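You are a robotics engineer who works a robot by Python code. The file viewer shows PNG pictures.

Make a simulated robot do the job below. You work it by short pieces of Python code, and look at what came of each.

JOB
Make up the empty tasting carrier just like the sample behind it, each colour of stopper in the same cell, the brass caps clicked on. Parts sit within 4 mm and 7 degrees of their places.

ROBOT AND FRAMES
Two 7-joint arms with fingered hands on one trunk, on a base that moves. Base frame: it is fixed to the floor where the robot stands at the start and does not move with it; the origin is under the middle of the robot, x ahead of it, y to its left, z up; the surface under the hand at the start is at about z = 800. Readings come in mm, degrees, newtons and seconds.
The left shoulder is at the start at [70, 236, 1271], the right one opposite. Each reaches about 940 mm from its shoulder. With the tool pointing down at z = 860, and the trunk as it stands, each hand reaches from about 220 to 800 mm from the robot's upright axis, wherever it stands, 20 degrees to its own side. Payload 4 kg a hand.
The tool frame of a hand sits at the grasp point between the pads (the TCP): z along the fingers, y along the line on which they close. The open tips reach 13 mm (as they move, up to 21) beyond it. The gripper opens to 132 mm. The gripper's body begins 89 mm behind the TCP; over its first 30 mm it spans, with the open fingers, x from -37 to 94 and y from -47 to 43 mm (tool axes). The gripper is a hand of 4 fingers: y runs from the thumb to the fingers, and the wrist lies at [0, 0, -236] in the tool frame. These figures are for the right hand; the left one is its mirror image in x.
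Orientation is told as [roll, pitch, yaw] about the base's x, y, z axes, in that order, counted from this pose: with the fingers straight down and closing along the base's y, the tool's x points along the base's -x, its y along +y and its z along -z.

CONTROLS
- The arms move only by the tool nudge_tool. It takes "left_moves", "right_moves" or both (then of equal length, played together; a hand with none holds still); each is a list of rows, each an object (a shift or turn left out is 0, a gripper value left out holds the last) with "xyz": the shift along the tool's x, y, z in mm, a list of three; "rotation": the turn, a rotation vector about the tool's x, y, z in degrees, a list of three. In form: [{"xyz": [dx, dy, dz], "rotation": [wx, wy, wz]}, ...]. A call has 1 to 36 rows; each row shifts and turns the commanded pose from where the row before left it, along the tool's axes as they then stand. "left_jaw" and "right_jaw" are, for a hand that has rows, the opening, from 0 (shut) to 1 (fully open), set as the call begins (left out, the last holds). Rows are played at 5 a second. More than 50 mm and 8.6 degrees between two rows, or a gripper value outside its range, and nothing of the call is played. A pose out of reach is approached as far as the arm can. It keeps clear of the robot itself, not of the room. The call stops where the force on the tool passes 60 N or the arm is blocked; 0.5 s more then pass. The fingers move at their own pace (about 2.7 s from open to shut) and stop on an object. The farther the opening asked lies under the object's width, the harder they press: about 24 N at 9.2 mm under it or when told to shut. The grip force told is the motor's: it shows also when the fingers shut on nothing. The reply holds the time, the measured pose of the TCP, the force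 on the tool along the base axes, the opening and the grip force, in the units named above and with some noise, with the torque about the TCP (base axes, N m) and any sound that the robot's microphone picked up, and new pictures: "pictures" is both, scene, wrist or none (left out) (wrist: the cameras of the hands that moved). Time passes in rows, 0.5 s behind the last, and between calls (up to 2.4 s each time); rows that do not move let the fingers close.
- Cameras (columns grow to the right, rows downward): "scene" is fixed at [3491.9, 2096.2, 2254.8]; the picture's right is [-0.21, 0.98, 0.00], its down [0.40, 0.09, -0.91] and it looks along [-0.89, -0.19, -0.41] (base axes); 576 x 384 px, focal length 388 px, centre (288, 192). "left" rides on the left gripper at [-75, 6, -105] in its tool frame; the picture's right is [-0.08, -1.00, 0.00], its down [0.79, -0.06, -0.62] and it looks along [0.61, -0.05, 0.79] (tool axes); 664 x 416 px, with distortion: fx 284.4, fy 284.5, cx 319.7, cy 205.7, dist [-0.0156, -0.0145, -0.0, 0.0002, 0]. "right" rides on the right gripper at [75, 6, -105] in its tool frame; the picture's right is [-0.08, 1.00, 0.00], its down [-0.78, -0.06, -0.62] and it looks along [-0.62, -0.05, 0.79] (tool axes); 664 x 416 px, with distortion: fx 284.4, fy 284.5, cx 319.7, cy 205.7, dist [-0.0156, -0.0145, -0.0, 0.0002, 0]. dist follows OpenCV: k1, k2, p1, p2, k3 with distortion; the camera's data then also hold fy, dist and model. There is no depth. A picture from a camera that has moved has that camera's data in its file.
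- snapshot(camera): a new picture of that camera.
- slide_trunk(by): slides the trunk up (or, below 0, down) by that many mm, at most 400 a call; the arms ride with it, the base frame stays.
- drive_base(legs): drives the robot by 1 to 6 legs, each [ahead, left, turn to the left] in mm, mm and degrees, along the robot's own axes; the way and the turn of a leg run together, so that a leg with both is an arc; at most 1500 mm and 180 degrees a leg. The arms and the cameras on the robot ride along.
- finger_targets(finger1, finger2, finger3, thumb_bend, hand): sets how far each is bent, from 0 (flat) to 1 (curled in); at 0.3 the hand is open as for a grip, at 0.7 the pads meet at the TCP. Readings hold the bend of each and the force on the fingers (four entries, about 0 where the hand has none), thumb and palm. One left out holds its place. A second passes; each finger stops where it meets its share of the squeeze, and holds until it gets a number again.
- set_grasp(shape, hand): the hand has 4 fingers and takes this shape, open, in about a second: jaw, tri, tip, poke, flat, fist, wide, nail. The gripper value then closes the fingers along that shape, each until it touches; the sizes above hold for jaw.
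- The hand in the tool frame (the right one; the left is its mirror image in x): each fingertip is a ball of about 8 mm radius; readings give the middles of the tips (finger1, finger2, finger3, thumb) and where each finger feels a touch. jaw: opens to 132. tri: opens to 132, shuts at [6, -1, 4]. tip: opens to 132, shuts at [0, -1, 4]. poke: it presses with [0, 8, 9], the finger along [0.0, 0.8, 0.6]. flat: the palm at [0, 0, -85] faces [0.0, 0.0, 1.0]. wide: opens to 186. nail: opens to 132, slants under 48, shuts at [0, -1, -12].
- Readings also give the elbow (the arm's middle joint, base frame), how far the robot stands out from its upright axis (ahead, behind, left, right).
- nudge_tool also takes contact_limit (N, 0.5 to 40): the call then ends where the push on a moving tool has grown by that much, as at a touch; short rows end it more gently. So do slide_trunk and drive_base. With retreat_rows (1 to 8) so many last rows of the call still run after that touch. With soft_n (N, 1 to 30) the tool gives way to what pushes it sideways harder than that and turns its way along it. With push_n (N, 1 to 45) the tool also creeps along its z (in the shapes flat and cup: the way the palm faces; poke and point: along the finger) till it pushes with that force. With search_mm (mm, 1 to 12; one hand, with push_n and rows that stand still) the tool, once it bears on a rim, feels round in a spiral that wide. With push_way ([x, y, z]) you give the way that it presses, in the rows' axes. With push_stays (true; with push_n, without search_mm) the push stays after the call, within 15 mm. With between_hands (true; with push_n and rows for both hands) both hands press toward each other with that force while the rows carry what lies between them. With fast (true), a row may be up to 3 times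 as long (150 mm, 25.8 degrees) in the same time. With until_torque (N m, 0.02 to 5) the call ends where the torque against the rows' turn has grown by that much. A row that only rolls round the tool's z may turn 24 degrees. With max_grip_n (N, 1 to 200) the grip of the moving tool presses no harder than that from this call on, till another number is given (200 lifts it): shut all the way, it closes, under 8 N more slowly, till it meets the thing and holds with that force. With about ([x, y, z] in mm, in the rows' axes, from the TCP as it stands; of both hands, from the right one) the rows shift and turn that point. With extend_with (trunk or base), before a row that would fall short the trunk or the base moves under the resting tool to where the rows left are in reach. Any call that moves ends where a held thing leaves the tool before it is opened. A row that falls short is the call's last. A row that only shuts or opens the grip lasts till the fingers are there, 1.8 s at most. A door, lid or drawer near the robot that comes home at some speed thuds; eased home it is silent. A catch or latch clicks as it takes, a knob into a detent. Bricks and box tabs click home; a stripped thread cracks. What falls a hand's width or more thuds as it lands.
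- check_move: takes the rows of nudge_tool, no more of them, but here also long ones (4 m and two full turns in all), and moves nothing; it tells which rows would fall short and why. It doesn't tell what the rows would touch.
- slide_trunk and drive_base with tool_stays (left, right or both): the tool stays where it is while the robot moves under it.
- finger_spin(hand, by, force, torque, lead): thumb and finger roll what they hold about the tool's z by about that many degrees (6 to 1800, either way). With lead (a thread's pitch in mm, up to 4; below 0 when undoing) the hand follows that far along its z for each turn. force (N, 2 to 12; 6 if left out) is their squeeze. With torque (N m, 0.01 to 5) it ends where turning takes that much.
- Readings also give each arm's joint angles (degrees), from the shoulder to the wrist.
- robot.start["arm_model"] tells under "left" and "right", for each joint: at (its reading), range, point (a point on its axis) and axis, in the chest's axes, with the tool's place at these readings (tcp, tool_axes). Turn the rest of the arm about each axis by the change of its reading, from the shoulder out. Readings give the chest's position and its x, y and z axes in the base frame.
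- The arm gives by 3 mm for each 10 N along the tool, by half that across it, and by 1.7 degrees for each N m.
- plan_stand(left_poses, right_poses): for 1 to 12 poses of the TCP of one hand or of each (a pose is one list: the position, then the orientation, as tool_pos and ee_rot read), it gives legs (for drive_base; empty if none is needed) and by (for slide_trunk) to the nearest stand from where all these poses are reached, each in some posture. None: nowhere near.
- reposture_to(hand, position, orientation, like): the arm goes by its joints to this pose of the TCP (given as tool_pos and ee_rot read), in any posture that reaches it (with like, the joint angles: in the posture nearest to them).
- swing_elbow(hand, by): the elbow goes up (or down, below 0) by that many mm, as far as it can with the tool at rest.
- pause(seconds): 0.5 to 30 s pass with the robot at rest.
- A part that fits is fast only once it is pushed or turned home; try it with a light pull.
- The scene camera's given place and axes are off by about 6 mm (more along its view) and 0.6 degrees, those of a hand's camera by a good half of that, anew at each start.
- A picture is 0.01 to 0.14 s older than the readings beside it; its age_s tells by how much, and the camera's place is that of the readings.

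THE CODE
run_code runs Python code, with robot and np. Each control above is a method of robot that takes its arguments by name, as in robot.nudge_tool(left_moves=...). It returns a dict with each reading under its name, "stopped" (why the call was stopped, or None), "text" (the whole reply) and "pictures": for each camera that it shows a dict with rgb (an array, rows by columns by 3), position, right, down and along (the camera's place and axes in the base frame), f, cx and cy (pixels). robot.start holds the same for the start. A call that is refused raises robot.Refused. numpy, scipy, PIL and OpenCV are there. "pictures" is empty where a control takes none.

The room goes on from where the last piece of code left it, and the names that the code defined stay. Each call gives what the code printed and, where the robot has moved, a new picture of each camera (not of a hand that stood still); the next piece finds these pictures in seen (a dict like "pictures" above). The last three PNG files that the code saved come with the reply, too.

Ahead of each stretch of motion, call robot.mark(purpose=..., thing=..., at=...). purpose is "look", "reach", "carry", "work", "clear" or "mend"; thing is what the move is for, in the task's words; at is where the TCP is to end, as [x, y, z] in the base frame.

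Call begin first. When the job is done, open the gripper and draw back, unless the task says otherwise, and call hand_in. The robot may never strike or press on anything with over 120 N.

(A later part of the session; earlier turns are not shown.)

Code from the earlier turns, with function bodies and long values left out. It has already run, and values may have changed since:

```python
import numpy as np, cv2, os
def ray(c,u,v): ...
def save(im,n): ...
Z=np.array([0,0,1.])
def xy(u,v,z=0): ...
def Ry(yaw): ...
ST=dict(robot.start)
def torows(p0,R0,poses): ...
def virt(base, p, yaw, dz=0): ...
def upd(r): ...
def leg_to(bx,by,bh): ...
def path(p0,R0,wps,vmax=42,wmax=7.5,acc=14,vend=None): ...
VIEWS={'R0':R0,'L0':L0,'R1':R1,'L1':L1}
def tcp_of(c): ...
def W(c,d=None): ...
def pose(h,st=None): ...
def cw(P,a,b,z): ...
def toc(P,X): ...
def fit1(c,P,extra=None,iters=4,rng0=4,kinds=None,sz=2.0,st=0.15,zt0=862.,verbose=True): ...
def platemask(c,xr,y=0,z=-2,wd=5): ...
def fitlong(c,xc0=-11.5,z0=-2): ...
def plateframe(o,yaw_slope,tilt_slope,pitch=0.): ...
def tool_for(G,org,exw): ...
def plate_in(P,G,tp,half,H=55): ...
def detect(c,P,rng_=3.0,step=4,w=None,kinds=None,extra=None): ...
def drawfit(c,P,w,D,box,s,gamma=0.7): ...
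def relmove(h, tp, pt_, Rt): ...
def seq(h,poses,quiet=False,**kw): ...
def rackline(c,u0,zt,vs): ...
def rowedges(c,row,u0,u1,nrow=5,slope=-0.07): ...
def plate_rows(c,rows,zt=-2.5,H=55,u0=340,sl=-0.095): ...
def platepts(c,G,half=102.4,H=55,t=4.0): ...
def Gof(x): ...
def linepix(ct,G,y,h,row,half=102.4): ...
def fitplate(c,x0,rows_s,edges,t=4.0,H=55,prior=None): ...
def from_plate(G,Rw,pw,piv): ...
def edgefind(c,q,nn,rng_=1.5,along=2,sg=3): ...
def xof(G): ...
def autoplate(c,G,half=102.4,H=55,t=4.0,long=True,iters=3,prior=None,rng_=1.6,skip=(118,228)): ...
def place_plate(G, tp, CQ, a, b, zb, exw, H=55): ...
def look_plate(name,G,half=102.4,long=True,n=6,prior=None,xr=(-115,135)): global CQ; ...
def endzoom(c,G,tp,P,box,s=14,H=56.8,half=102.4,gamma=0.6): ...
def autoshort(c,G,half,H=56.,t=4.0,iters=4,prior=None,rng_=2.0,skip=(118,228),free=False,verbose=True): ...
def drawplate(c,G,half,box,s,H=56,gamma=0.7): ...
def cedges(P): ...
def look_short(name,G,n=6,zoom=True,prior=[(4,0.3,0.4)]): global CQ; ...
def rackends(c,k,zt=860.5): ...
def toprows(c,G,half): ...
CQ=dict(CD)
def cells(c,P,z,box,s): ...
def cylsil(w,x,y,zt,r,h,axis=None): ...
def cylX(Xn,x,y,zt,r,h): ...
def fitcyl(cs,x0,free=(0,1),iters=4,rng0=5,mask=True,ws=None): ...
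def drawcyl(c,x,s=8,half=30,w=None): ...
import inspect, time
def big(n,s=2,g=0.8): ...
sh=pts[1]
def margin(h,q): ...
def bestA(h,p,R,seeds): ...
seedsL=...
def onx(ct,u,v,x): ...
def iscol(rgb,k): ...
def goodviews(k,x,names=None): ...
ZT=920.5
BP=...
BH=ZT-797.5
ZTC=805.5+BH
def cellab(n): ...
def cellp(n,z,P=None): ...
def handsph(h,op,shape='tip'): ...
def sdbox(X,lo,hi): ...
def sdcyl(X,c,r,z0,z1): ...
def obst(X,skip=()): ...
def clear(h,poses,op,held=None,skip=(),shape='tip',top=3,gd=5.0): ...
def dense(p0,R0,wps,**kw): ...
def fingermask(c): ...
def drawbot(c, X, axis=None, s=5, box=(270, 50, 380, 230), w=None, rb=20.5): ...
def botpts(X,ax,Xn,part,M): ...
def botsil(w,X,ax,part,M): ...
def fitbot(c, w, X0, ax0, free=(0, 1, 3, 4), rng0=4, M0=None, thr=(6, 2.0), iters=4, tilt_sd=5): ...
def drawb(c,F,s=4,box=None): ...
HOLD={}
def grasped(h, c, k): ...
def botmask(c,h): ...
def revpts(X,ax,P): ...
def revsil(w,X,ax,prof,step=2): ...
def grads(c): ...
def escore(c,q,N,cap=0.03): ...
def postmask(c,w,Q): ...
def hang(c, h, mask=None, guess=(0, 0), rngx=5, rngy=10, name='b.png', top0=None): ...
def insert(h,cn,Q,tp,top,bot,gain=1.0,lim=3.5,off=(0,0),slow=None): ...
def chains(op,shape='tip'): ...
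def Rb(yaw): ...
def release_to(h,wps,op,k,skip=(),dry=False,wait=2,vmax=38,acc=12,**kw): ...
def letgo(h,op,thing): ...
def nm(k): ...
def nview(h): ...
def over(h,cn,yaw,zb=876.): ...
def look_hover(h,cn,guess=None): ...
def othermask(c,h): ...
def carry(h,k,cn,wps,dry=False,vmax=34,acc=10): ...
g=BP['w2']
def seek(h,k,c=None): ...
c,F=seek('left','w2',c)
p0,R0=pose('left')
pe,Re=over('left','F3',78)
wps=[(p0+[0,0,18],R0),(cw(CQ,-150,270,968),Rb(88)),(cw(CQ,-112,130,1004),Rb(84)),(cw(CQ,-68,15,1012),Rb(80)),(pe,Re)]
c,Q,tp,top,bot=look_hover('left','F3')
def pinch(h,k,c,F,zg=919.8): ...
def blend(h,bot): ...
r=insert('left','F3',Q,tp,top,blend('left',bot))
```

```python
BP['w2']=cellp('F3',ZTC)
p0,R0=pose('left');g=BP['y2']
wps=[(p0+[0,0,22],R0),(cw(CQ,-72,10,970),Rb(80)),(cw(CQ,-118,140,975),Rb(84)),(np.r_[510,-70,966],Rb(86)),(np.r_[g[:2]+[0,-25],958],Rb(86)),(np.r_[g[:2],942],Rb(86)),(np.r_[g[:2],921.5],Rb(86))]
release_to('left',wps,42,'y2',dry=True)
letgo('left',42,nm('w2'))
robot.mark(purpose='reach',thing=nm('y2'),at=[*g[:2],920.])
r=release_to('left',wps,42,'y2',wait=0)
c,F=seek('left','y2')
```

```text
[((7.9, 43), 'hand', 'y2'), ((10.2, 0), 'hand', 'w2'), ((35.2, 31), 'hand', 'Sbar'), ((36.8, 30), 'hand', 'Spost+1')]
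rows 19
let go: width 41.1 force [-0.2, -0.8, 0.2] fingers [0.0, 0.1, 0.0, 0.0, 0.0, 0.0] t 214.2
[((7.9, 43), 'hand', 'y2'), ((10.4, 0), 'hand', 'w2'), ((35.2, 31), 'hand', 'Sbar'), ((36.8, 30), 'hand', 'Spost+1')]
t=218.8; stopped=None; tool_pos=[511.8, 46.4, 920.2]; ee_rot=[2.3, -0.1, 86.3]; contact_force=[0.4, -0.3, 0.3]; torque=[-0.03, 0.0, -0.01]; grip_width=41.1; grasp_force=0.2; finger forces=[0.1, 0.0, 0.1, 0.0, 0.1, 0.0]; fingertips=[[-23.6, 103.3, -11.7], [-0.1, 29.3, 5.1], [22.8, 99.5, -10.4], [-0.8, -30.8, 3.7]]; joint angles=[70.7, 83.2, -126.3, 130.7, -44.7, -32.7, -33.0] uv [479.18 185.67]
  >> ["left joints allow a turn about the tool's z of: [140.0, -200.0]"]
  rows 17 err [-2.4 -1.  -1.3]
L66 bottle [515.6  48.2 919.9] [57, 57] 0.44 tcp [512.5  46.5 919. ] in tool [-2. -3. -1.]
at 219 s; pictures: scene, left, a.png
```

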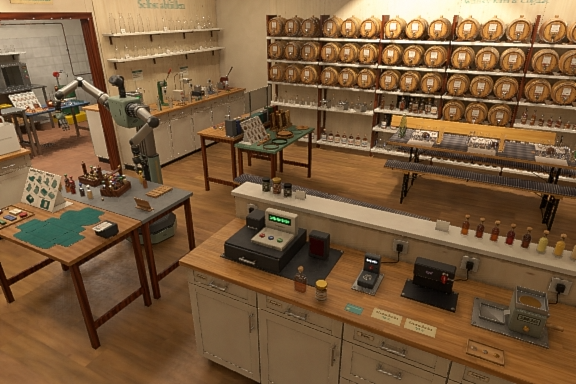

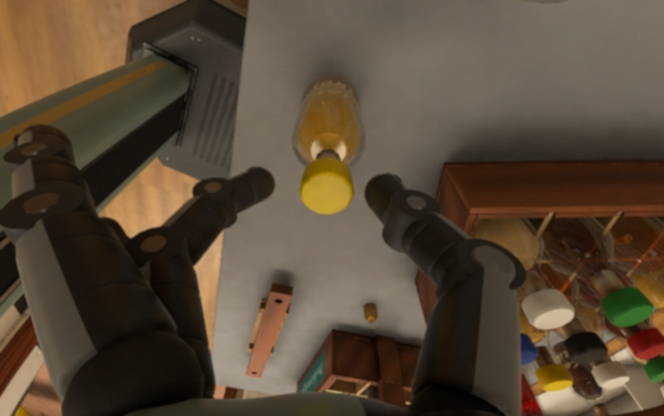

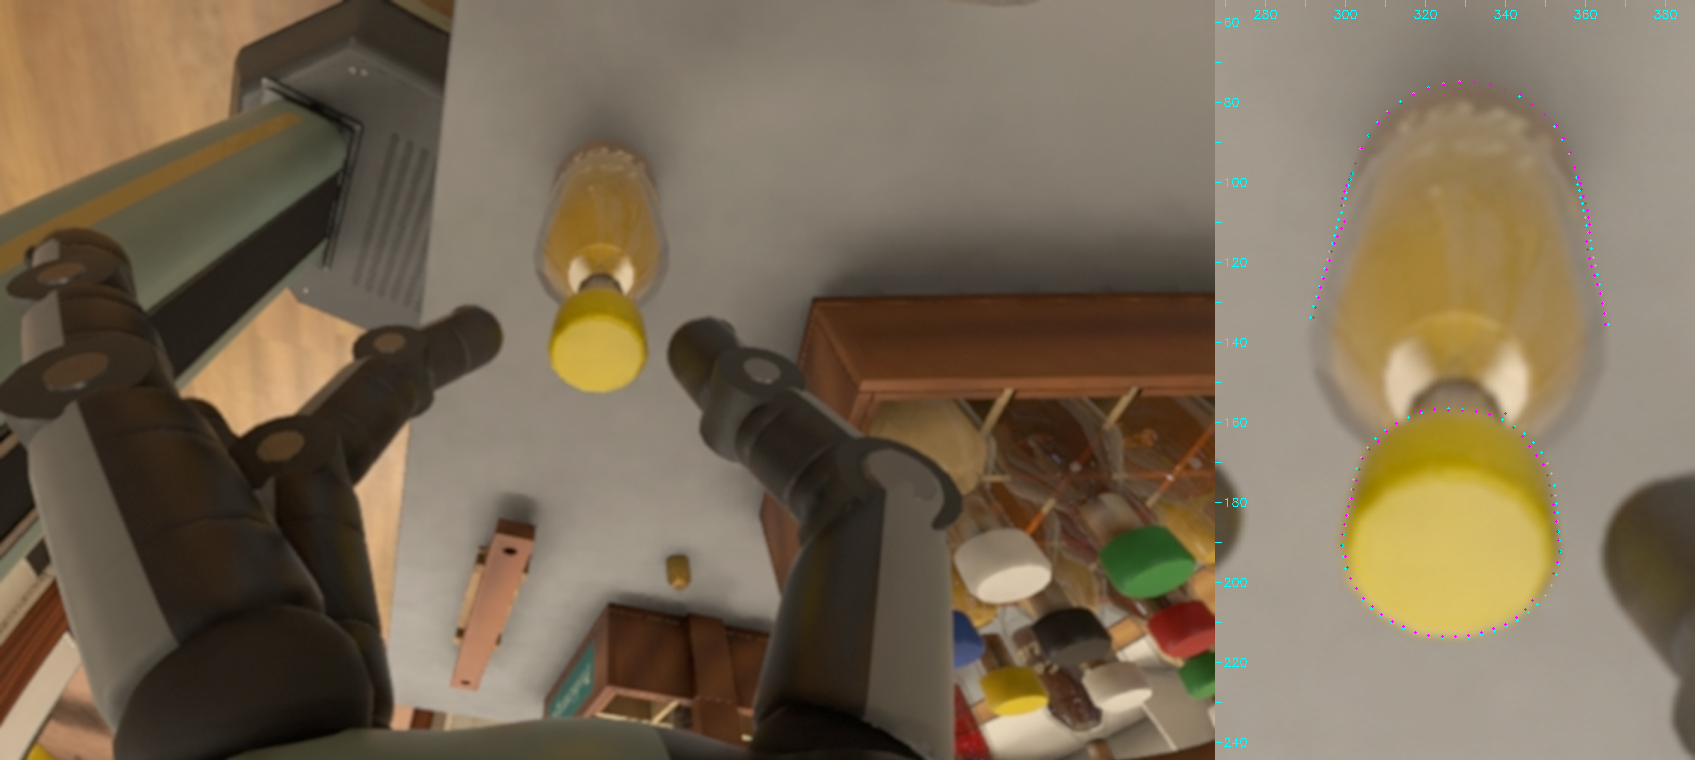

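```python
r=pinch('left','y2',c,F)
p0,R0=pose('left');pe,Re=over('left','F2',76);pe=pe+cw(CQ,0,2,0)-cw(CQ,0,0,0)
wps=[(p0+[0,0,16],R0),(np.r_[510,0,948],Rb(86)),(cw(CQ,-158,290,962),Rb(86)),(cw(CQ,-112,150,1000),Rb(82)),(cw(CQ,-72,66,1010),Rb(78)),(pe,Re)]
r=carry('left','y2','F2',wps)
c,Q,tp,top,bot=look_hover('left','F2')
print(toc(Q,tp[0]+tp[1]@top),toc(Q,tp[0]+tp[1]@bot),cellab('F2'),HOLD['left'])
```

```text
pinch shift [-2.  -2.  -0.2] width 16.0 grip 9.9 [0.0, 9.3, 0.1, 0.1, 9.6, 0.0] touch [None, [0.1, 10.6, 5.0], None, [0.6, -10.7, 3.6]] force [1.4, -0.7, -0.6]
[((8.9, 37), 'load', 'w2'), ((11.9, 37), 'load', 'Cbox'), ((29.1, 36), 'load', 'b2'), ((36.0, 10), 'hand', 'Sbar'), ((41.0, 12), 'hand', 'Spost+1')]
over F2 [536.7, -369.9, 1000.1] [2.2, 0.4, 76.0] force [0.4, 0.2, -2.2] width 15.2 [0.1, 8.9, 0.0, 0.0, 8.9, 0.0] None t 225.2
carrier [ 577.37 -413.93  -16.37] zt 862.71 tilt [-0.02  0.01] n 356 rms 0.64
hang: top [ 0.7  0.7 -0.8] bot [ -0.3  -5.3 122. ] scores 0.77 0.7 n 184
[-52.66  29.55 999.94] [-51.83  29.57 876.94] (-50.6, 25.3) {'k': 'y2', 'top': array([ 0.  , -1.  , -0.82]), 'bot': array([  0.15,  -5.85, 122.09])}
at 225 s; pictures: scene, left, a.png
```

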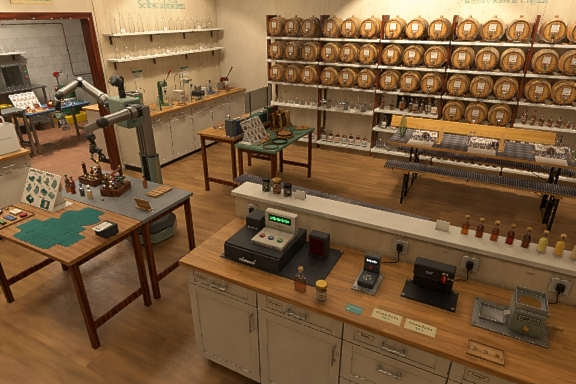

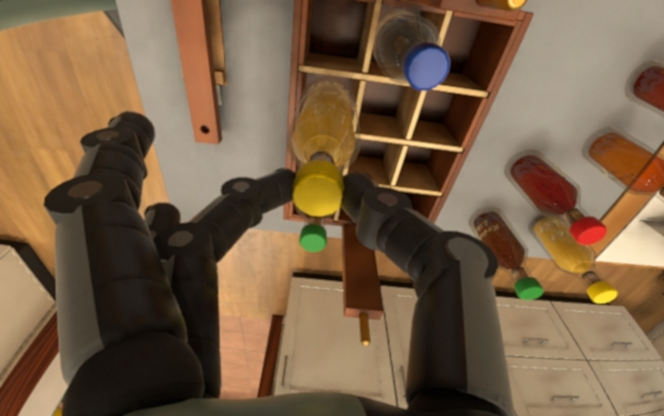

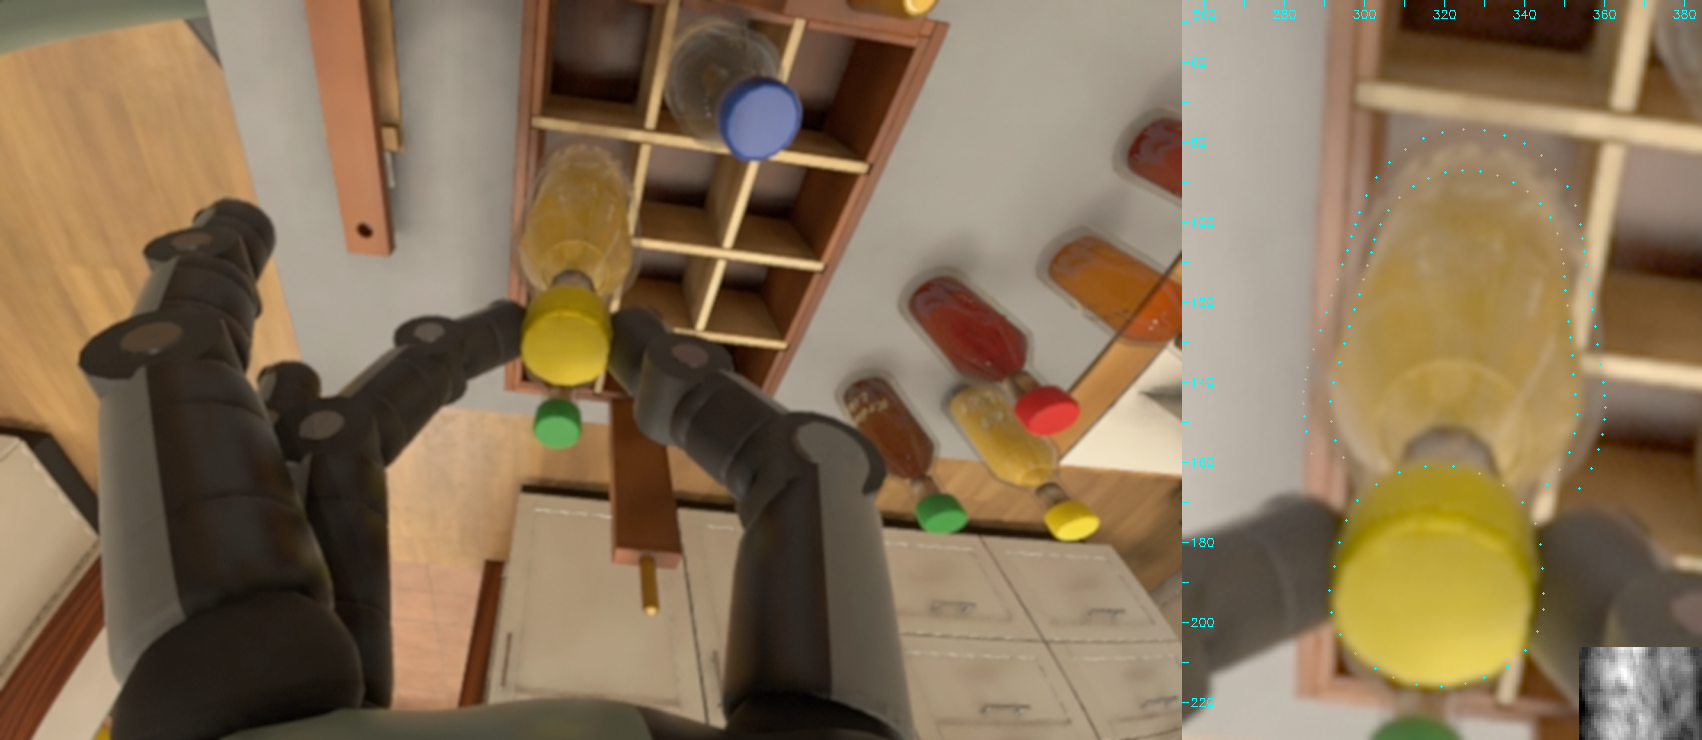

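```python
b=blend('left',bot);b[1]=-4.8
r=insert('left','F2',Q,tp,top,b)
```

```text
top [-52.7  29.5 999.9] bot [-52.4  29.3 877. ] cell [-50.6  25.3] turn [ 0.2  0.1 -0. ]
t=229.8; stopped=stopped in row 20 (left hand): the force on the tool changed by as much as was asked; the commanded pose now lies on the row's line, as far along as the tool got; tool_pos=[535.9, -374.4, 928.2]; ee_rot=[2.6, -0.3, 75.9]; contact_force=[-0.3, 0.5, -1.1]; torque=[0.0, 0.04, -0.04]; grip_width=15.6; grasp_force=10.0; finger forces=[0.1, 9.4, 0.0, 0.0, 9.8, 0.0]; fingertips=[[-22.7, 77.9, 4.2], [0.3, 16.0, 4.9], [23.6, 76.9, 3.9], [0.4, -16.9, 3.9]]; joint angles=[79.3, 7.2, -114.4, 91.7, -64.2, -8.9, 7.0] uv [ 618.34 -212.18]
  >> ["left joints allow a turn about the tool's z of: [200.0, -170.0]", "stopped in row 20 (left hand): the force on the tool changed by as much as was asked; the commanded pose now lies on the row's line, as far along as the tool got"]
rows 20 foot above floor 0.8 [None, [-0.1, 11.8, 4.8], None, [0.3, -10.2, 4.3]]
at 230 s; pictures: scene, left
```

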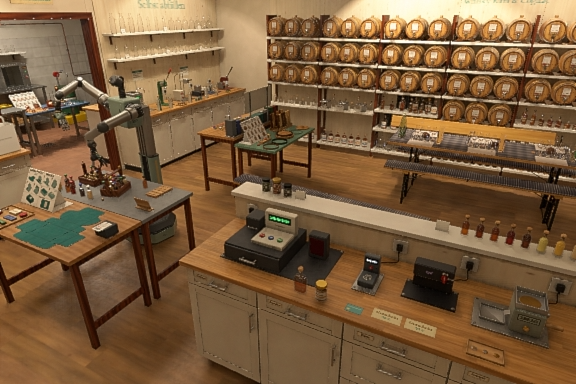

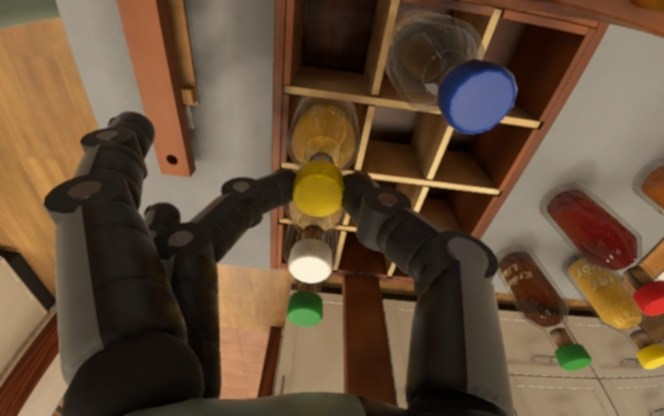

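```python
BP['y2']=cellp('F2',ZTC)
def table(plan,yaws=np.arange(-106,254,15),pick=True):
    keep={k:v.copy() for k,v in BP.items()}
    print('      ',' '.join('%4d'%y for y in yaws))
    for h,k,cn in plan:
        if pick: print(k,'    ',' '.join('%4d'%min(clear(h,[(BP[k]+[0,0,dz-0.7],Rb(y)) for dz in(0,25,50,75)],42,skip=(k,))[0][0][0],30) for y in yaws))
        BP[k]=cellp(cn,ZTC)
        print(cn,'    ',' '.join('%4d'%min(clear(h,[(BP[k]+[0,0,dz-0.7],Rb(y)) for dz in(0,25,50,75)],34,skip=(k,))[0][0][0],30) for y in yaws))
    BP.update(keep)
table([('left','k2','M2'),('left','w1','B1'),('right','y1','M4'),('right','k1','B3'),('right','r2','M3'),('right','b1','B4'),('right','g1','B2'),('right','r1','F1')])
print()
table([('left','k2','M2'),('right','r2','M3'),('right','y1','M4'),('right','r1','F1'),('right','b1','B4'),('left','w1','B1'),('right','k1','B3'),('right','g1','B2')],pick=False)
```

```text
-106  -91  -76  -61  -46  -31  -16   -1   14   29   44   59   74   89  104  119  134  149  164  179  194  209  224  239
k2        30   30   30   30   30   30   30   30   30   30   30   30   30   30   30   30   30   30   30   30   30   30   30   30
M2        -1    1    7   10   -6  -14   -2  -14   -5   11    8    2    0    0  -10    3  -10    0   -1    1    7   14    6    1
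w1        30   30   30   30   30   30   30   26   21    8    5    3   11   30   30   30    9   -4    5   -3    2   22   30   30
B1        -1    1    7   14   19   24   12    2  -11  -11   -5  -12   -4    0  -10    3  -10    0   18   10   -2  -13   -9    1
y1        27   28   30   30   22    6   12    6    5   10    3  -10    0  -10   -4   16   30   30   30   30   30   30   30   30
M4        -1    1    6   -1   -9  -16  -17  -16  -10   -1  -10    0    0    3    7    0   -7  -15  -14  -15   -7    0    6    1
k1        30   27   26   17   -1  -10    2  -10    0   19   30   16   -4  -10    0  -10    3   17   15   17   24   30   30   30
B3        28   24   19   17    8    0    8    0  -10    3  -10    0    8    0  -10  -14  -10  -13    3   20   19   17   19   24
r2        30   30   30   30   22    5   10    5   15   30   30   30   30   30   23   15   19   17   30   30   30   30   30   30
M3        -1    1    7    5    6    0   -1    0  -10    3  -10    0   -1    0  -10    3  -10  -14   -2  -14   -5   11    6    1
b1        30   30   30   30   30   30   30   30   30   30   30   30   30   30   30   30   30   30   30   30   30   30   30   30
B4        -1    1  -10  -12   -2    2    0    0  -10    3  -10    0   -5  -11   -5  -12  -10    1   -1    1    7   14    6    1
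g1        30   30   30   14   -6  -10   -2  -10    6   27   19   23   21   30   30   30   30   28   27   30   30   30   30   30
B2        -1    1    7   14    6    1   -1  -14  -10  -14  -10    0    0    0  -10    3  -10    0   -1    0    7   14    6    1
r1        30   30   30   30   30   30   30   30   30   30   26   18   21   20   23   30   30   30   30   30   30   30   30   30
F1        -5  -11   -5  -12  -10    1   -1    1    7   14    6    1   -1    1  -10  -12   -2    0    0    0  -10    3  -10    0

       -106  -91  -76  -61  -46  -31  -16   -1   14   29   44   59   74   89  104  119  134  149  164  179  194  209  224  239
M2        -1    1    7   10   -6  -14   -2  -14   -5   11    8    2    0    0  -10    3  -10    0   -1    1    7   14    6    1
M3        -1    1    7   14    8    0    0    0  -10    3  -10    0    0    0  -10    3  -10  -14   -2  -14   -5   11    6    1
M4        -1    1    6   -1   -9  -16  -17  -16  -10   -1  -10    0    0    3    7    0   -7  -15  -14  -15   -7    0    6    1
F1        -5  -11   -5  -12  -10    1   -1    1    7   14    6    1   -1    1  -10  -12   -2    0    0    0  -10    3  -10    0
B4        -1    1  -10  -12   -2   11   11    0  -10    3  -10    0   -5  -11   -5  -12  -10    3   12   24   19   14    6    1
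B1        -1    1    7   14   19   24   12    2  -11  -11   -5  -12   -4    0  -10    3  -10    0   12   10   -2  -13   -9    1
B3        -1    1    7   14    6    0   -1    0  -10    3  -10    0    0    0  -10  -14  -10  -13    0    3    9   14    6    1
B2        -1    1    7   14    6    1   -1  -14  -10  -14  -10    0    0    0  -10    3  -10    0   -1    0    7   14    6    1
at 230 s; pictures: none, as the robot has not moved
```

```python
p0,R0=pose('left');g=BP['k2']
wps=[(p0+[0,0,24],R0),(cw(CQ,-76,55,972),Rb(76)),(cw(CQ,-118,160,975),Rb(72)),(np.r_[522,-70,968],Rb(60)),(np.r_[555,60,966],Rb(46)),(np.r_[g[:2]+[-12,-18],958],Rb(38)),(np.r_[g[:2],942],Rb(36)),(np.r_[g[:2],921.5],Rb(36))]
release_to('left',wps,42,'k2',dry=True)
letgo('left',42,nm('y2'))
robot.mark(purpose='reach',thing=nm('k2'),at=[*g[:2],920.])
r=release_to('left',wps,42,'k2',wait=0)
c,F=seek('left','k2')
```

```text
[((7.9, 49), 'hand', 'k2'), ((10.1, 0), 'hand', 'y2'), ((29.5, 30), 'hand', 'Sbar'), ((29.9, 29), 'hand', 'Spost+1')]
rows 20
let go: width 40.8 force [-0.8, 1.4, 0.8] fingers [0.0, 0.0, 0.0, 0.1, 0.0, 0.0] t 231.4
[((7.9, 49), 'hand', 'k2'), ((10.1, 0), 'hand', 'y2'), ((29.5, 30), 'hand', 'Sbar'), ((29.9, 29), 'hand', 'Spost+1')]
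t=236.0; stopped=None; tool_pos=[611.4, 138.0, 919.1]; ee_rot=[2.1, 0.1, 36.0]; contact_force=[-0.1, -0.5, -0.4]; torque=[-0.03, 0.0, -0.01]; grip_width=41.2; grasp_force=0.2; finger forces=[0.0, 0.1, 0.0, 0.0, 0.1, 0.0]; fingertips=[[-22.8, 99.3, -9.3], [0.0, 29.2, 3.8], [23.0, 103.4, -11.9], [-0.3, -30.8, 4.3]]; joint angles=[77.3, 92.6, -122.6, 115.3, -49.4, -17.4, -100.7] uv [549.68 301.18]
  >> ["left joints allow a turn about the tool's z of: [70.0, -270.0]"]
  rows 18 err [ 1.6 -1.8 -2.4]
L68 bottle [608.8 139.2 920.1] [61, 58] 0.46 tcp [609.7 137.3 918.3] in tool [-0.4  2.1 -1.7]
at 236 s; pictures: scene, left, a.png
```

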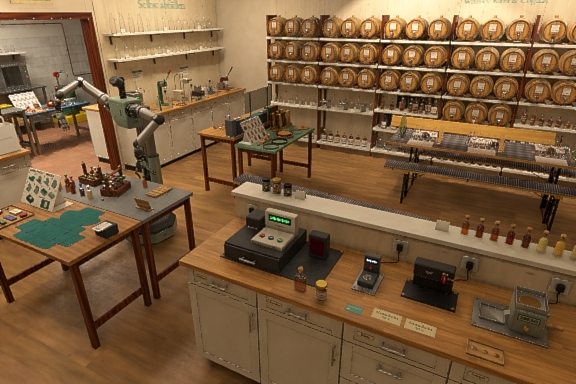

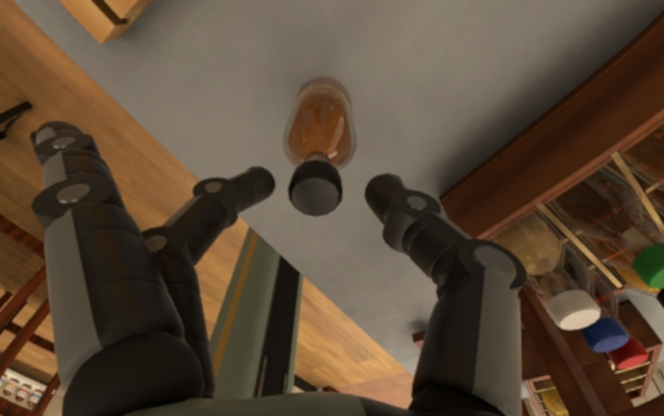

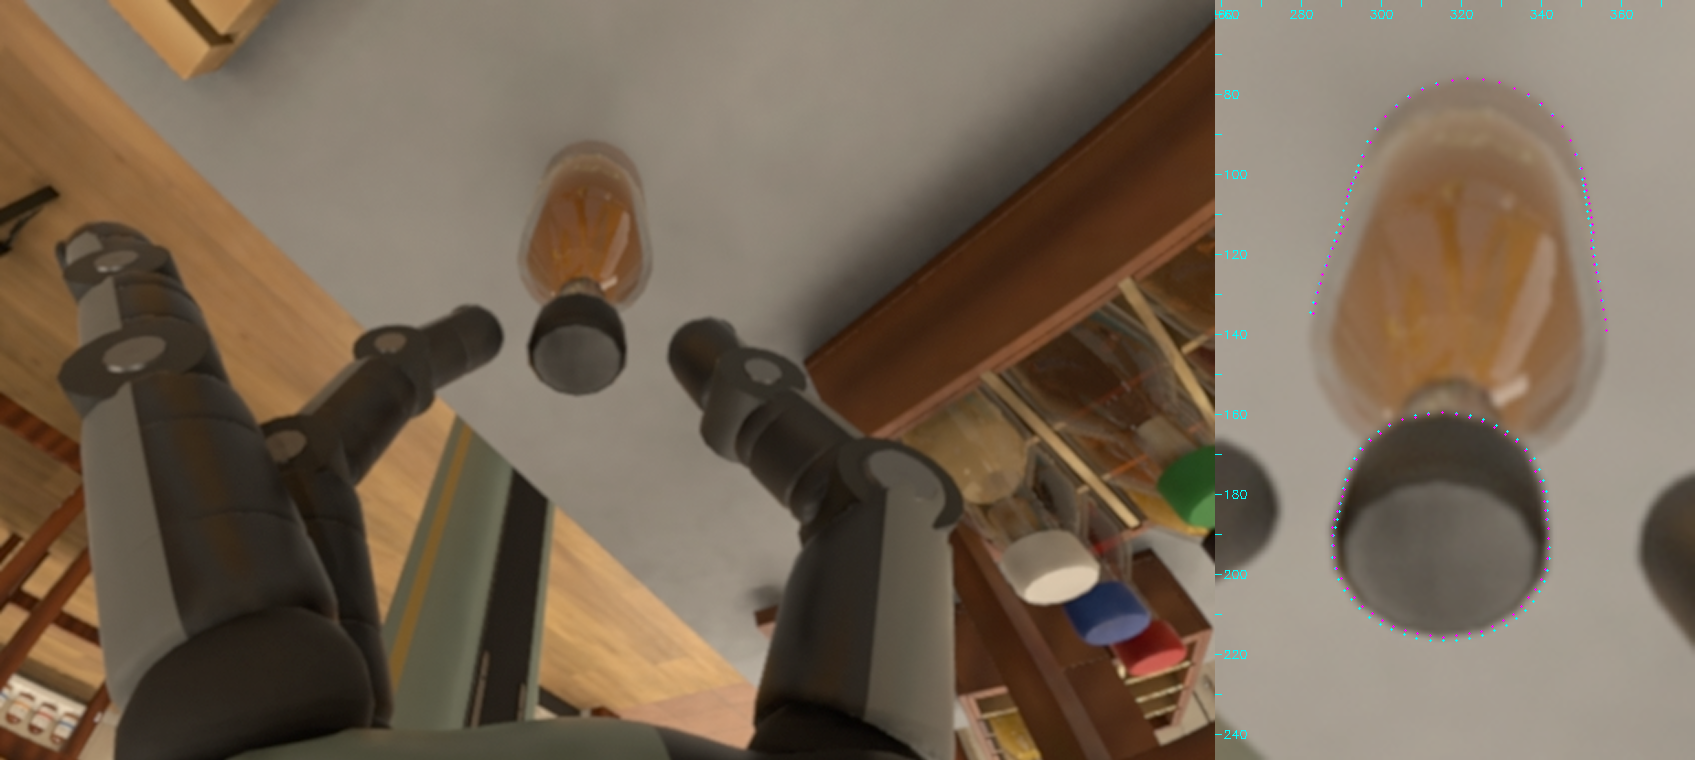

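```python
def dab(a,b): return cw(CQ,a,b,0)-cw(CQ,0,0,0)
print([ (y,clear('left',[(cellp('M2',ZTC+dz-0.7),Rb(y)) for dz in(0,25,50,75)],34,skip=('k2',))[0]) for y in (29,32,35,38)])
r=pinch('left','k2',c,F)
p0,R0=pose('left');pe,Re=over('left','M2',33,886);pe=pe+dab(2,-2)
wps=[(p0+[0,0,16],R0),(np.r_[568,70,955],Rb(35)),(np.r_[538,-70,985],Rb(34)),(cw(CQ,-105,170,1035),Rb(33)),(cw(CQ,-62,78,1068),Re),(cw(CQ,-16,36,1070),Re),(pe+[0,0,36],Re),(pe,Re)]
carry('left','k2','M2',wps,dry=True)
ps=path(p0,R0,wps,34,7.5,10);print(len(ps),robot.check_move(left_moves=torows(p0,R0,ps))['text'])
```

```text
[(29, ((11.1, 0), 'hand', 'Cpost+1')), (32, ((14.2, 0), 'hand', 'Cpost+1')), (35, ((13.0, 0), 'hand', 'y2')), (38, ((11.5, 0), 'hand', 'y2'))]
pinch shift [-0.4  3.1 -1.1] width 17.8 grip 10.2 [0.0, 9.0, 0.0, 0.1, 9.2, 0.1] touch [None, [-0.9, 10.2, 5.2], None, [-0.6, -11.4, 3.4]] force [0.8, 0.0, 0.2]
[((4.6, 54), 'load', 'y2'), ((5.8, 54), 'load', 'b2'), ((22.1, 54), 'load', 'Cbox'), ((26.9, 54), 'load', 'w2'), ((31.0, 17), 'hand', 'Spost+1')]
22 every row is in reach
left fingertips at the last pose, as now bent (base frame): [[554.0, -299.0, 1017.0], [577.0, -377.0, 1004.0], [516.0, -325.0, 1016.0], [595.0, -405.0, 1005.0]]
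at 238 s; pictures: scene, left
```

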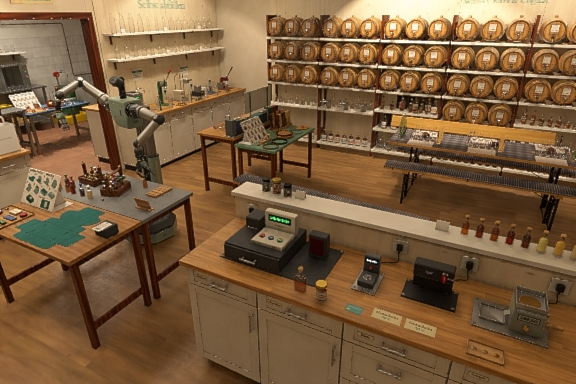

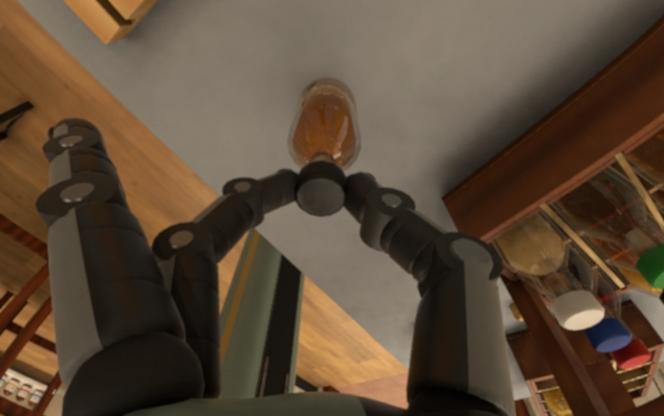

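```python
def clear(h,poses,op,held=None,skip=(),shape='tip',top=3):
    S=handsph(h,op,shape); best={}
    if held:
        H=HOLD[h];an=np.linspace(0,2*np.pi,16,endpoint=False)
        B=revpts(H['top'],H['top']-H['bot'],np.array([(r*np.cos(a),r*np.sin(a),d) for d,r in((45,22),(70,22),(95,22),(118,22),(BH,18),(BH,0)) for a in an]));B=np.c_[B,np.zeros(len(B))]
    for i,(p,R) in enumerate(poses):
        for nm_,SS in(('hand',S),)+((('load',B),) if held else ()):
            o=obst(p+SS[:,:3]@R.T,tuple(skip)+((held,) if held else ()))
            for k,v in o.items():
                d=float((v-SS[:,3]).min())
                if (nm_,k) not in best or d<best[(nm_,k)][0]: best[(nm_,k)]=(round(d,1),i)
    return sorted([(v,)+k for k,v in best.items()])[:top]
r=carry('left','k2','M2',wps)
c,Q,tp,top,bot=look_hover('left','M2')
print(toc(Q,tp[0]+tp[1]@top),toc(Q,tp[0]+tp[1]@bot),cellab('M2'),HOLD['left'])
```

```text
[((8.7, 54), 'load', 'b2'), ((8.9, 54), 'load', 'y2'), ((22.9, 54), 'load', 'Cbox'), ((27.8, 54), 'load', 'w2'), ((30.4, 44), 'load', 'Cpost+1')]
over M2 [585.9, -390.1, 1007.9] [2.2, -0.1, 33.2] force [-0.2, -0.1, -2.8] width 16.7 [0.0, 8.3, 0.0, 0.0, 8.5, 0.1] None t 243.7
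carrier [ 577.83 -413.51  -16.42] zt 863.21 tilt [-0.01  0.04] n 307 rms 0.66
hang: top [-0.1 -0.9 -0.6] bot [ -0.4  -8.6 122.1] scores 0.8 0.63 n 188
[   1.96   23.65 1008.67] [  4.55  22.19 885.71] (0.0, 25.3) {'k': 'k2', 'top': array([ 0.  , -1.  , -0.63]), 'bot': array([ -0.29,  -5.13, 122.3 ])}
at 244 s; pictures: scene, left, a.png
```

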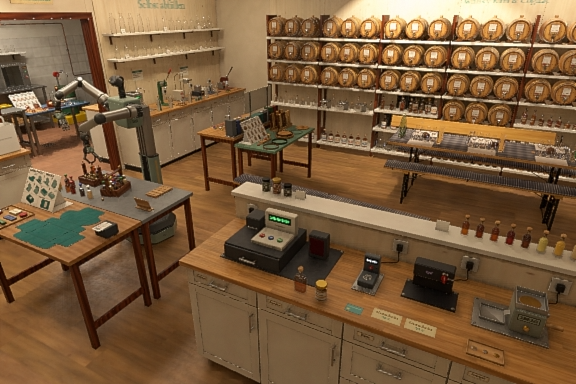

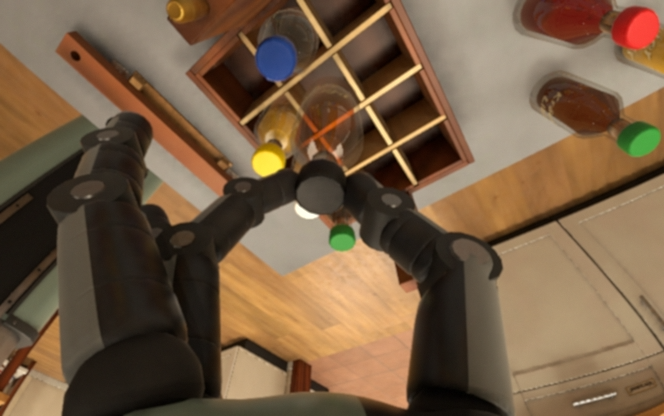

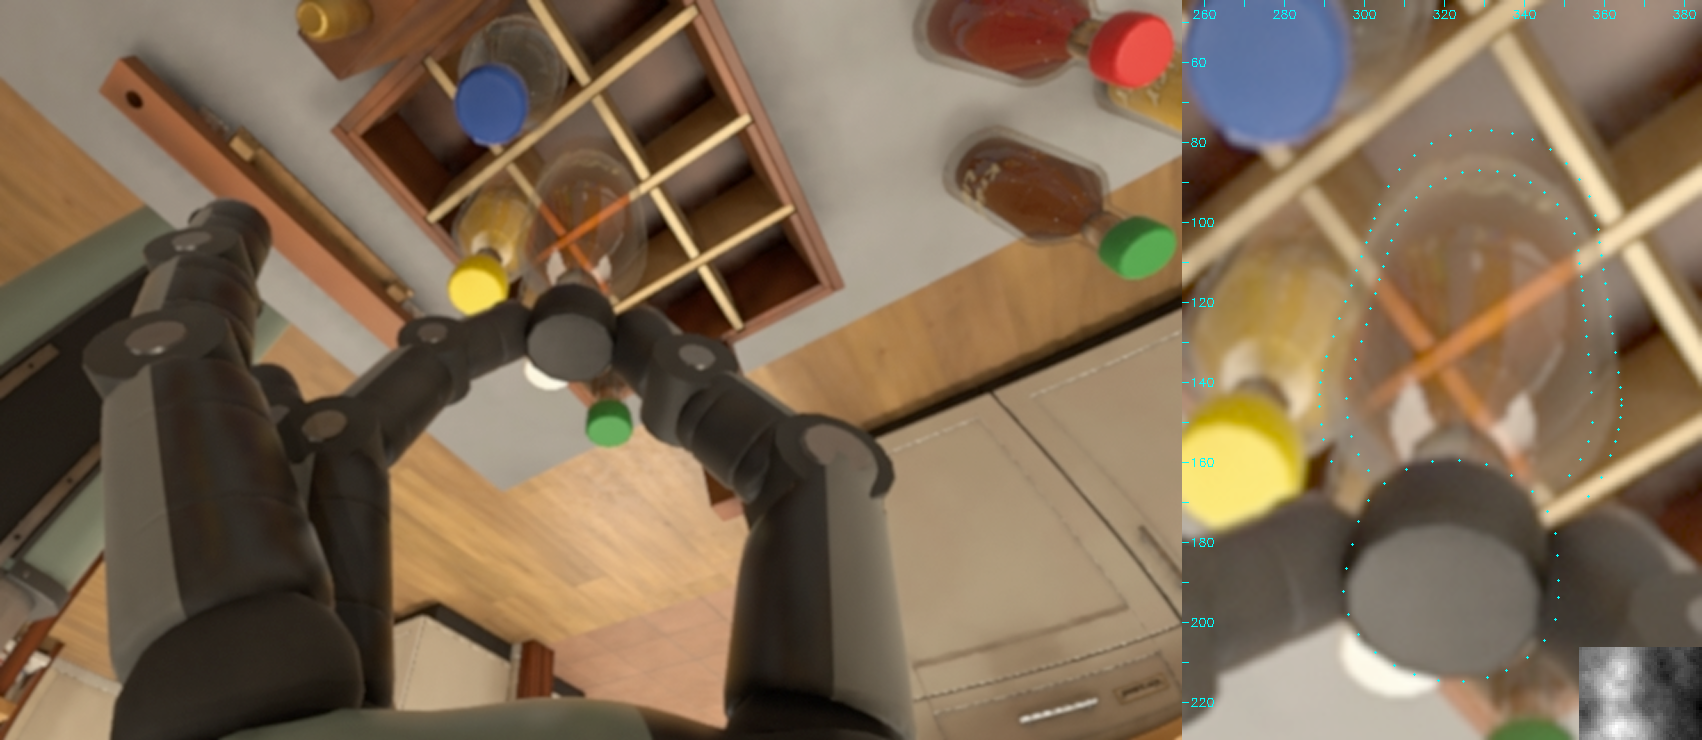

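```python
r=insert('left','M2',Q,tp,top,blend('left',bot))
```

```text
top [   2.    23.6 1008.7] bot [  4.5  22.2 885.7] cell [ 0.  25.3] turn [ 1.   0.9 -0. ]
t=248.8; stopped=stopped in row 21 (left hand): the force on the tool changed by as much as was asked; the commanded pose now lies on the row's line, as far along as the tool got; tool_pos=[583.0, -388.7, 929.0]; ee_rot=[3.7, 0.4, 33.1]; contact_force=[0.4, -0.3, -1.9]; torque=[0.01, -0.02, 0.01]; grip_width=15.9; grasp_force=9.8; finger forces=[0.0, 8.8, 0.0, 0.1, 8.9, 0.0]; fingertips=[[-22.3, 78.1, 5.0], [-0.4, 15.1, 5.2], [23.0, 84.1, 2.2], [-0.3, -17.7, 4.3]]; joint angles=[83.7, 3.1, -120.6, 82.0, -60.5, 0.8, -39.9] uv [ 667.56 -212.95]
  >> ["left joints allow a turn about the tool's z of: [150.0, -220.0]", "stopped in row 21 (left hand): the force on the tool changed by as much as was asked; the commanded pose now lies on the row's line, as far along as the tool got"]
rows 21 foot above floor 0.8 [None, [-0.7, 10.2, 5.2], None, [-0.9, -11.6, 4.1]]
at 249 s; pictures: scene, left
```

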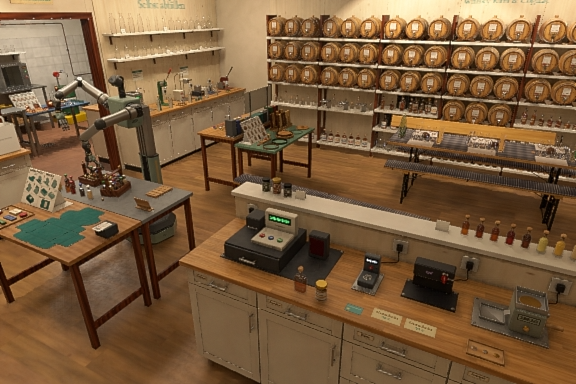

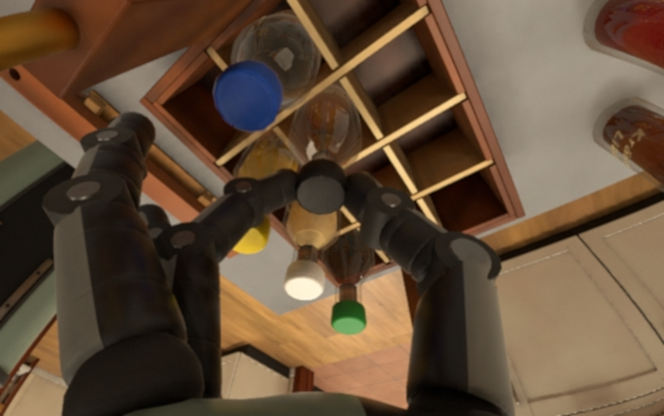

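```python
BP['k2']=cellp('M2',ZTC)
# margin map of the left arm, tool down: (distance, azimuth, drop from the shoulder to the wrist)
import itertools,pickle
Ds=np.arange(150,661,30);AZ=np.arange(-70,81,15);DZ=np.array([0,50,100,150,200,250,320,400])
MM=np.full((len(Ds),len(AZ),len(DZ)),-8.)
t0=time.time()
for (i,d),(j,az),(k,dz) in itertools.product(enumerate(Ds),enumerate(AZ),enumerate(DZ)):
    if np.hypot(d,dz)>650: continue
    t=sh+np.array([d*np.cos(np.radians(az)),d*np.sin(np.radians(az)),-dz-236])
    sd=[s+np.array([0,max(az,-20)+20,0,0,0,0,0])*(n>1) for n,s in enumerate(seedsL+[np.array([75,40,-125,128,-52,-32,0.])])]
    b=bestA('left',t,Ry(60+az),sd[1:4]+sd[5:])
    if b is not None: MM[i,j,k]=b[0]
    if time.time()-t0>100: print('cut',i);break
print(time.time()-t0)
print(MM[:,:,2].astype(int))
```

```text
62.61546730995178
[[-8 -8 -8 -8 -8 -8 -8 -8 -8 -8 -8]
 [-8 -8 -8 -8 -8 -8 -8 -8 -8 -8 -8]
 [-8 -8 -8 -8 -8 -8 -8 -8 -8 -8 -8]
 [-8 -8 -8 -8 -8 -8 -8 -8 -8 -8 -8]
 [ 2  2  2  2  2  2  2  0  2  2  2]
 [ 7  8  8  8  8  8  8  0  6  8  8]
 [ 6 13 13 13 13 13 10  6  5 14 13]
 [ 4 14 19 19 18 15 11  0  5 15 15]
 [ 1 12 25 22 18 15 13  2  5 13 17]
 [-8 12 23 22 17 14 13  4  1 12 19]
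 [-8 10 20 21 16 13 12  6  0 11 22]
 [-8  7 17 20 15 13 11  9  0  9 22]
 [-8  3 16 18 15 14 11 10  0  7 21]
 [-8  0 13 17 16 15 12  8  3  4 20]
 [-8 -8  8 17 17 15 13  9  6  0 18]
 [-8 -8  2 17 17 16 14 10  7  0 15]
 [-8 -8 -8  9 16 14 14 11  7  5  3]
 [-8 -8 -8 -8 -8 -8 -8 -8 -8 -8 -8]]
at 249 s; pictures: none, as the robot has not moved
```

```python
w=W(VIEWS['L0']);o=np.array(w['position'])
for e in(((585,420),(545,780)),((697,420),(735,780))):
    print([ (lambda d:round(d[1]/d[0],4))(ray(w,u/2,v/2)) for u,v in e],o.round(0))
sl=[np.mean([(lambda d:d[1]/d[0])(ray(w,u/2,v/2)) for u,v in e]) for e in(((585,420),(545,780)),((697,420),(735,780)))]
dx=-2*o[1]/(sl[0]+sl[1]);print('column front x',o[0]+dx,'half width',o[1]+sl[0]*dx)
def vcheck(base,dzt,items):
    out=[]
    for name,p,yaw in items:
        d,Rv=virt(base,p,yaw,dzt)
        ch=np.array(ST['chest position']);A=np.array(ST['chest axes'])
        t=A@(d-ch);Rc=A@Rv
        b=bestA('left',t,Rc,seedsL+[np.array([75,40,-125,128,-52,-32,0.]),np.array([77,90,-122,115,-50,-17,0.])])
        dd=t[:2]-sh[:2]
        out.append('%s z%d d%d az%d m%s'%(name,p[2],np.linalg.norm(dd),np.degrees(np.arctan2(dd[1],dd[0])),'-' if b is None else int(b[0])))
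    print('; '.join(out))
B2=[*xy(345,10)[:2],-16-52]
items=[(k,np.r_[BP[k][:2],z],-60) for k in('w1','b1','r2','k1','y1','r1','g1') for z in(920,1000)]+[(n,cellp(n,z),-60) for n in('B1','B2','B4','M3','M4','F1') for z in(928,1065)]
items+=[('handle',xy(490,-160,825),-16),('hplace',cw(CQ,0,0,1010),-16),('cap1',xy(618,-55,812),-16),('cap2',xy(885,175,812),-16),('pinL',cw(CQ,0,110,1030),-16),('pinR',cw(CQ,0,-110,1030),-16)]
print(B2,ST['chest position'],ST['trunk travel left (down, up)'])
vcheck(B2,1420-ST['chest position'][2],items)
```

```text
[np.float64(-0.0783), np.float64(-0.0731)] [ 655.   56. 1168.]
[np.float64(0.2378), np.float64(0.2269)] [ 655.   56. 1168.]
column front x -54.84013895490102 half width 109.38965291526867
[np.float64(334.39165865689), np.float64(-85.48227079748152), -68] [168.6, -183.3, 1444.9] [-925.0, 15.0]
w1 z920 d358 az43 m28; w1 z1000 d358 az43 m14; b1 z920 d388 az29 m25; b1 z1000 d387 az29 m13; r2 z920 d449 az15 m23; r2 z1000 d449 az15 m16; k1 z920 d494 az9 m23; k1 z1000 d494 az9 m18; y1 z920 d585 az0 m22; y1 z1000 d584 az0 m21; r1 z920 d472 az0 m23; r1 z1000 d472 az0 m18; g1 z920 d539 az-6 m21; g1 z1000 d539 az-6 m19; B1 z928 d300 az-8 m22; B1 z1065 d300 az-8 m9; B2 z928 d345 az-12 m22; B2 z1065 d345 az-12 m17; B4 z928 d438 az-18 m23; B4 z1065 d438 az-18 m21; M3 z928 d375 az-23 m21; M3 z1065 d374 az-23 m23; M4 z928 d424 az-25 m22; M4 z1065 d423 az-25 m23; F1 z928 d265 az-27 m18; F1 z1065 d264 az-27 m2; handle z825 d273 az-55 m20; hplace z1010 d350 az-22 m21; cap1 z812 d162 az-21 m25; cap2 z812 d321 az65 m37; pinL z1030 d247 az-14 m3; pinR z1030 d457 az-26 m21
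at 249 s; pictures: none, as the robot has not moved
```

```python
table([('left','r1','M3'),('left','g1','B2'),('left','y1','M4'),('left','b1','B4'),('left','k1','B3'),('left','w1','B1'),('left','r2','F1')],yaws=np.arange(-96,60,6))
p0,R0=pose('left')
print(clear('left',[(p0,R0),(p0+[0,0,25],R0),(p0+[0,0,50],R0)],36))
letgo('left',36,nm('k2'))
robot.mark(purpose='clear',thing=nm('k2'),at=[float(p0[0]+25),float(p0[1]-8),1035.])
r=release_to('left',[(p0+[0,0,30],R0),(p0+[25,-8,106],Rb(30))],36,None,wait=0)
c=nview('left');save(big(c),'a.png')
B2=[*xy(322,-3)[:2],-16-52];leg=leg_to(*B2);print(leg)
```

```text
-96  -90  -84  -78  -72  -66  -60  -54  -48  -42  -36  -30  -24  -18  -12   -6    0    6   12   18   24   30   36   42   48   54
r1       -10  -10   -4    2   -5  -10  -10   -8    0    8   15   18   24   27   27   29   30   30   30   30   30   30   30   30   30   30
M3         0    1    3    6    9   12   15   12    9    4    0    0    1    0    0    1   -1   -7  -10   -7   -1    1   -4   -9   -9   -4
g1        -6  -10  -10   -6    1    9   18   26   30   29   28   30   30   30   30   30   30   30   30   30   30   30   30   30   30   30
B2         0    1    3    6    9   12   15   17   19   20   22   18   12    4   -4  -13  -14  -13  -10   -8  -14  -14   -8   -9   -9   -4
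y1        30   30   30   30   30   30   30   30   26   16    9    6    6   10   11    6    6    8   15   23   30   30   30   30   30   30
M4         0    1    3    6    4    1   -2   -5   -8  -11  -15  -16  -17  -17  -17  -17  -16  -13  -10   -7   -4    0   -4   -9   -9   -4
b1        30   30   30   30   30   30   28   20   12    4   -1   -4   -2    3    7    0   -4   -4    0    7   15   23   30   30   30   30
B4         0    1   -3   -8  -13  -13  -12   -8   -3    1    0    0    3    7    5    1   -1   -7  -10   -7   -1    1   -4   -9   -9   -4
k1        30   30   30   30   30   23   16    8    1   -5  -10  -10   -5    1   -2   -8  -10   -7   -1    5   12   20   27   30   30   30
B3         0    1    3    6    9   12   13   10    7    5    2    0    0   -1    0    0   -1   -7  -10   -7   -1    1   -4   -9   -9   -4
w1        30   30   30   30   30   30   30   30   30   30   30   30   30   30   30   30   25   20   20   22   15    6    0    3   11    9
B1         0    1    3    6    9   12   13   10    7    5    2    0    0   -1    0    0    1   -4   -9  -14  -14  -11   -8   -6   -2   -7
r2        30   30   30   30   30   30   30   30   30   30   30   30   30   30   30   30   30   30   30   30   30   30   30   30   30   30
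F1       -13  -10   -4   -4   -7   -8  -12  -11  -12   -7   -1    0    0   -1    0    0    1    3    6    9   12   13   10    7    5    2
[((5.6, 0), 'hand', 'k2'), ((11.8, 0), 'hand', 'y2'), ((17.8, 0), 'hand', 'Cpost+1')]
let go: width 34.4 force [0.0, -0.6, -0.1] fingers [0.1, 0.0, 0.0, 0.0, 0.0, 0.0] t 250.4
[((6.4, 0), 'hand', 'k2'), ((14.1, 0), 'hand', 'y2'), ((19.9, 0), 'hand', 'Cpost+1'), ((21.9, 0), 'hand', 'b2')]
t=252.2; stopped=None; tool_pos=[607.6, -395.6, 1036.9]; ee_rot=[2.3, 0.2, 29.8]; contact_force=[0.4, 0.5, -0.7]; torque=[0.01, -0.03, 0.01]; grip_width=34.4; grasp_force=0.1; finger forces=[0.1, 0.0, 0.0, 0.1, 0.0, 0.1]; fingertips=[[-23.2, 98.5, -7.0], [0.2, 25.8, 5.3], [23.1, 95.1, -6.8], [0.5, -27.5, 4.1]]; joint angles=[94.7, 7.1, -114.3, 89.7, -67.6, 6.5, -40.8] uv [ 693.1 -212.8]
  >> ["left joints allow a turn about the tool's z of: [150.0, -220.0]"]
  rows 6 err [-0.4  1.1  1.9]
[35.081963537441894, 167.5487924826025, -40.9]
at 252 s; pictures: scene, left, a.png
```

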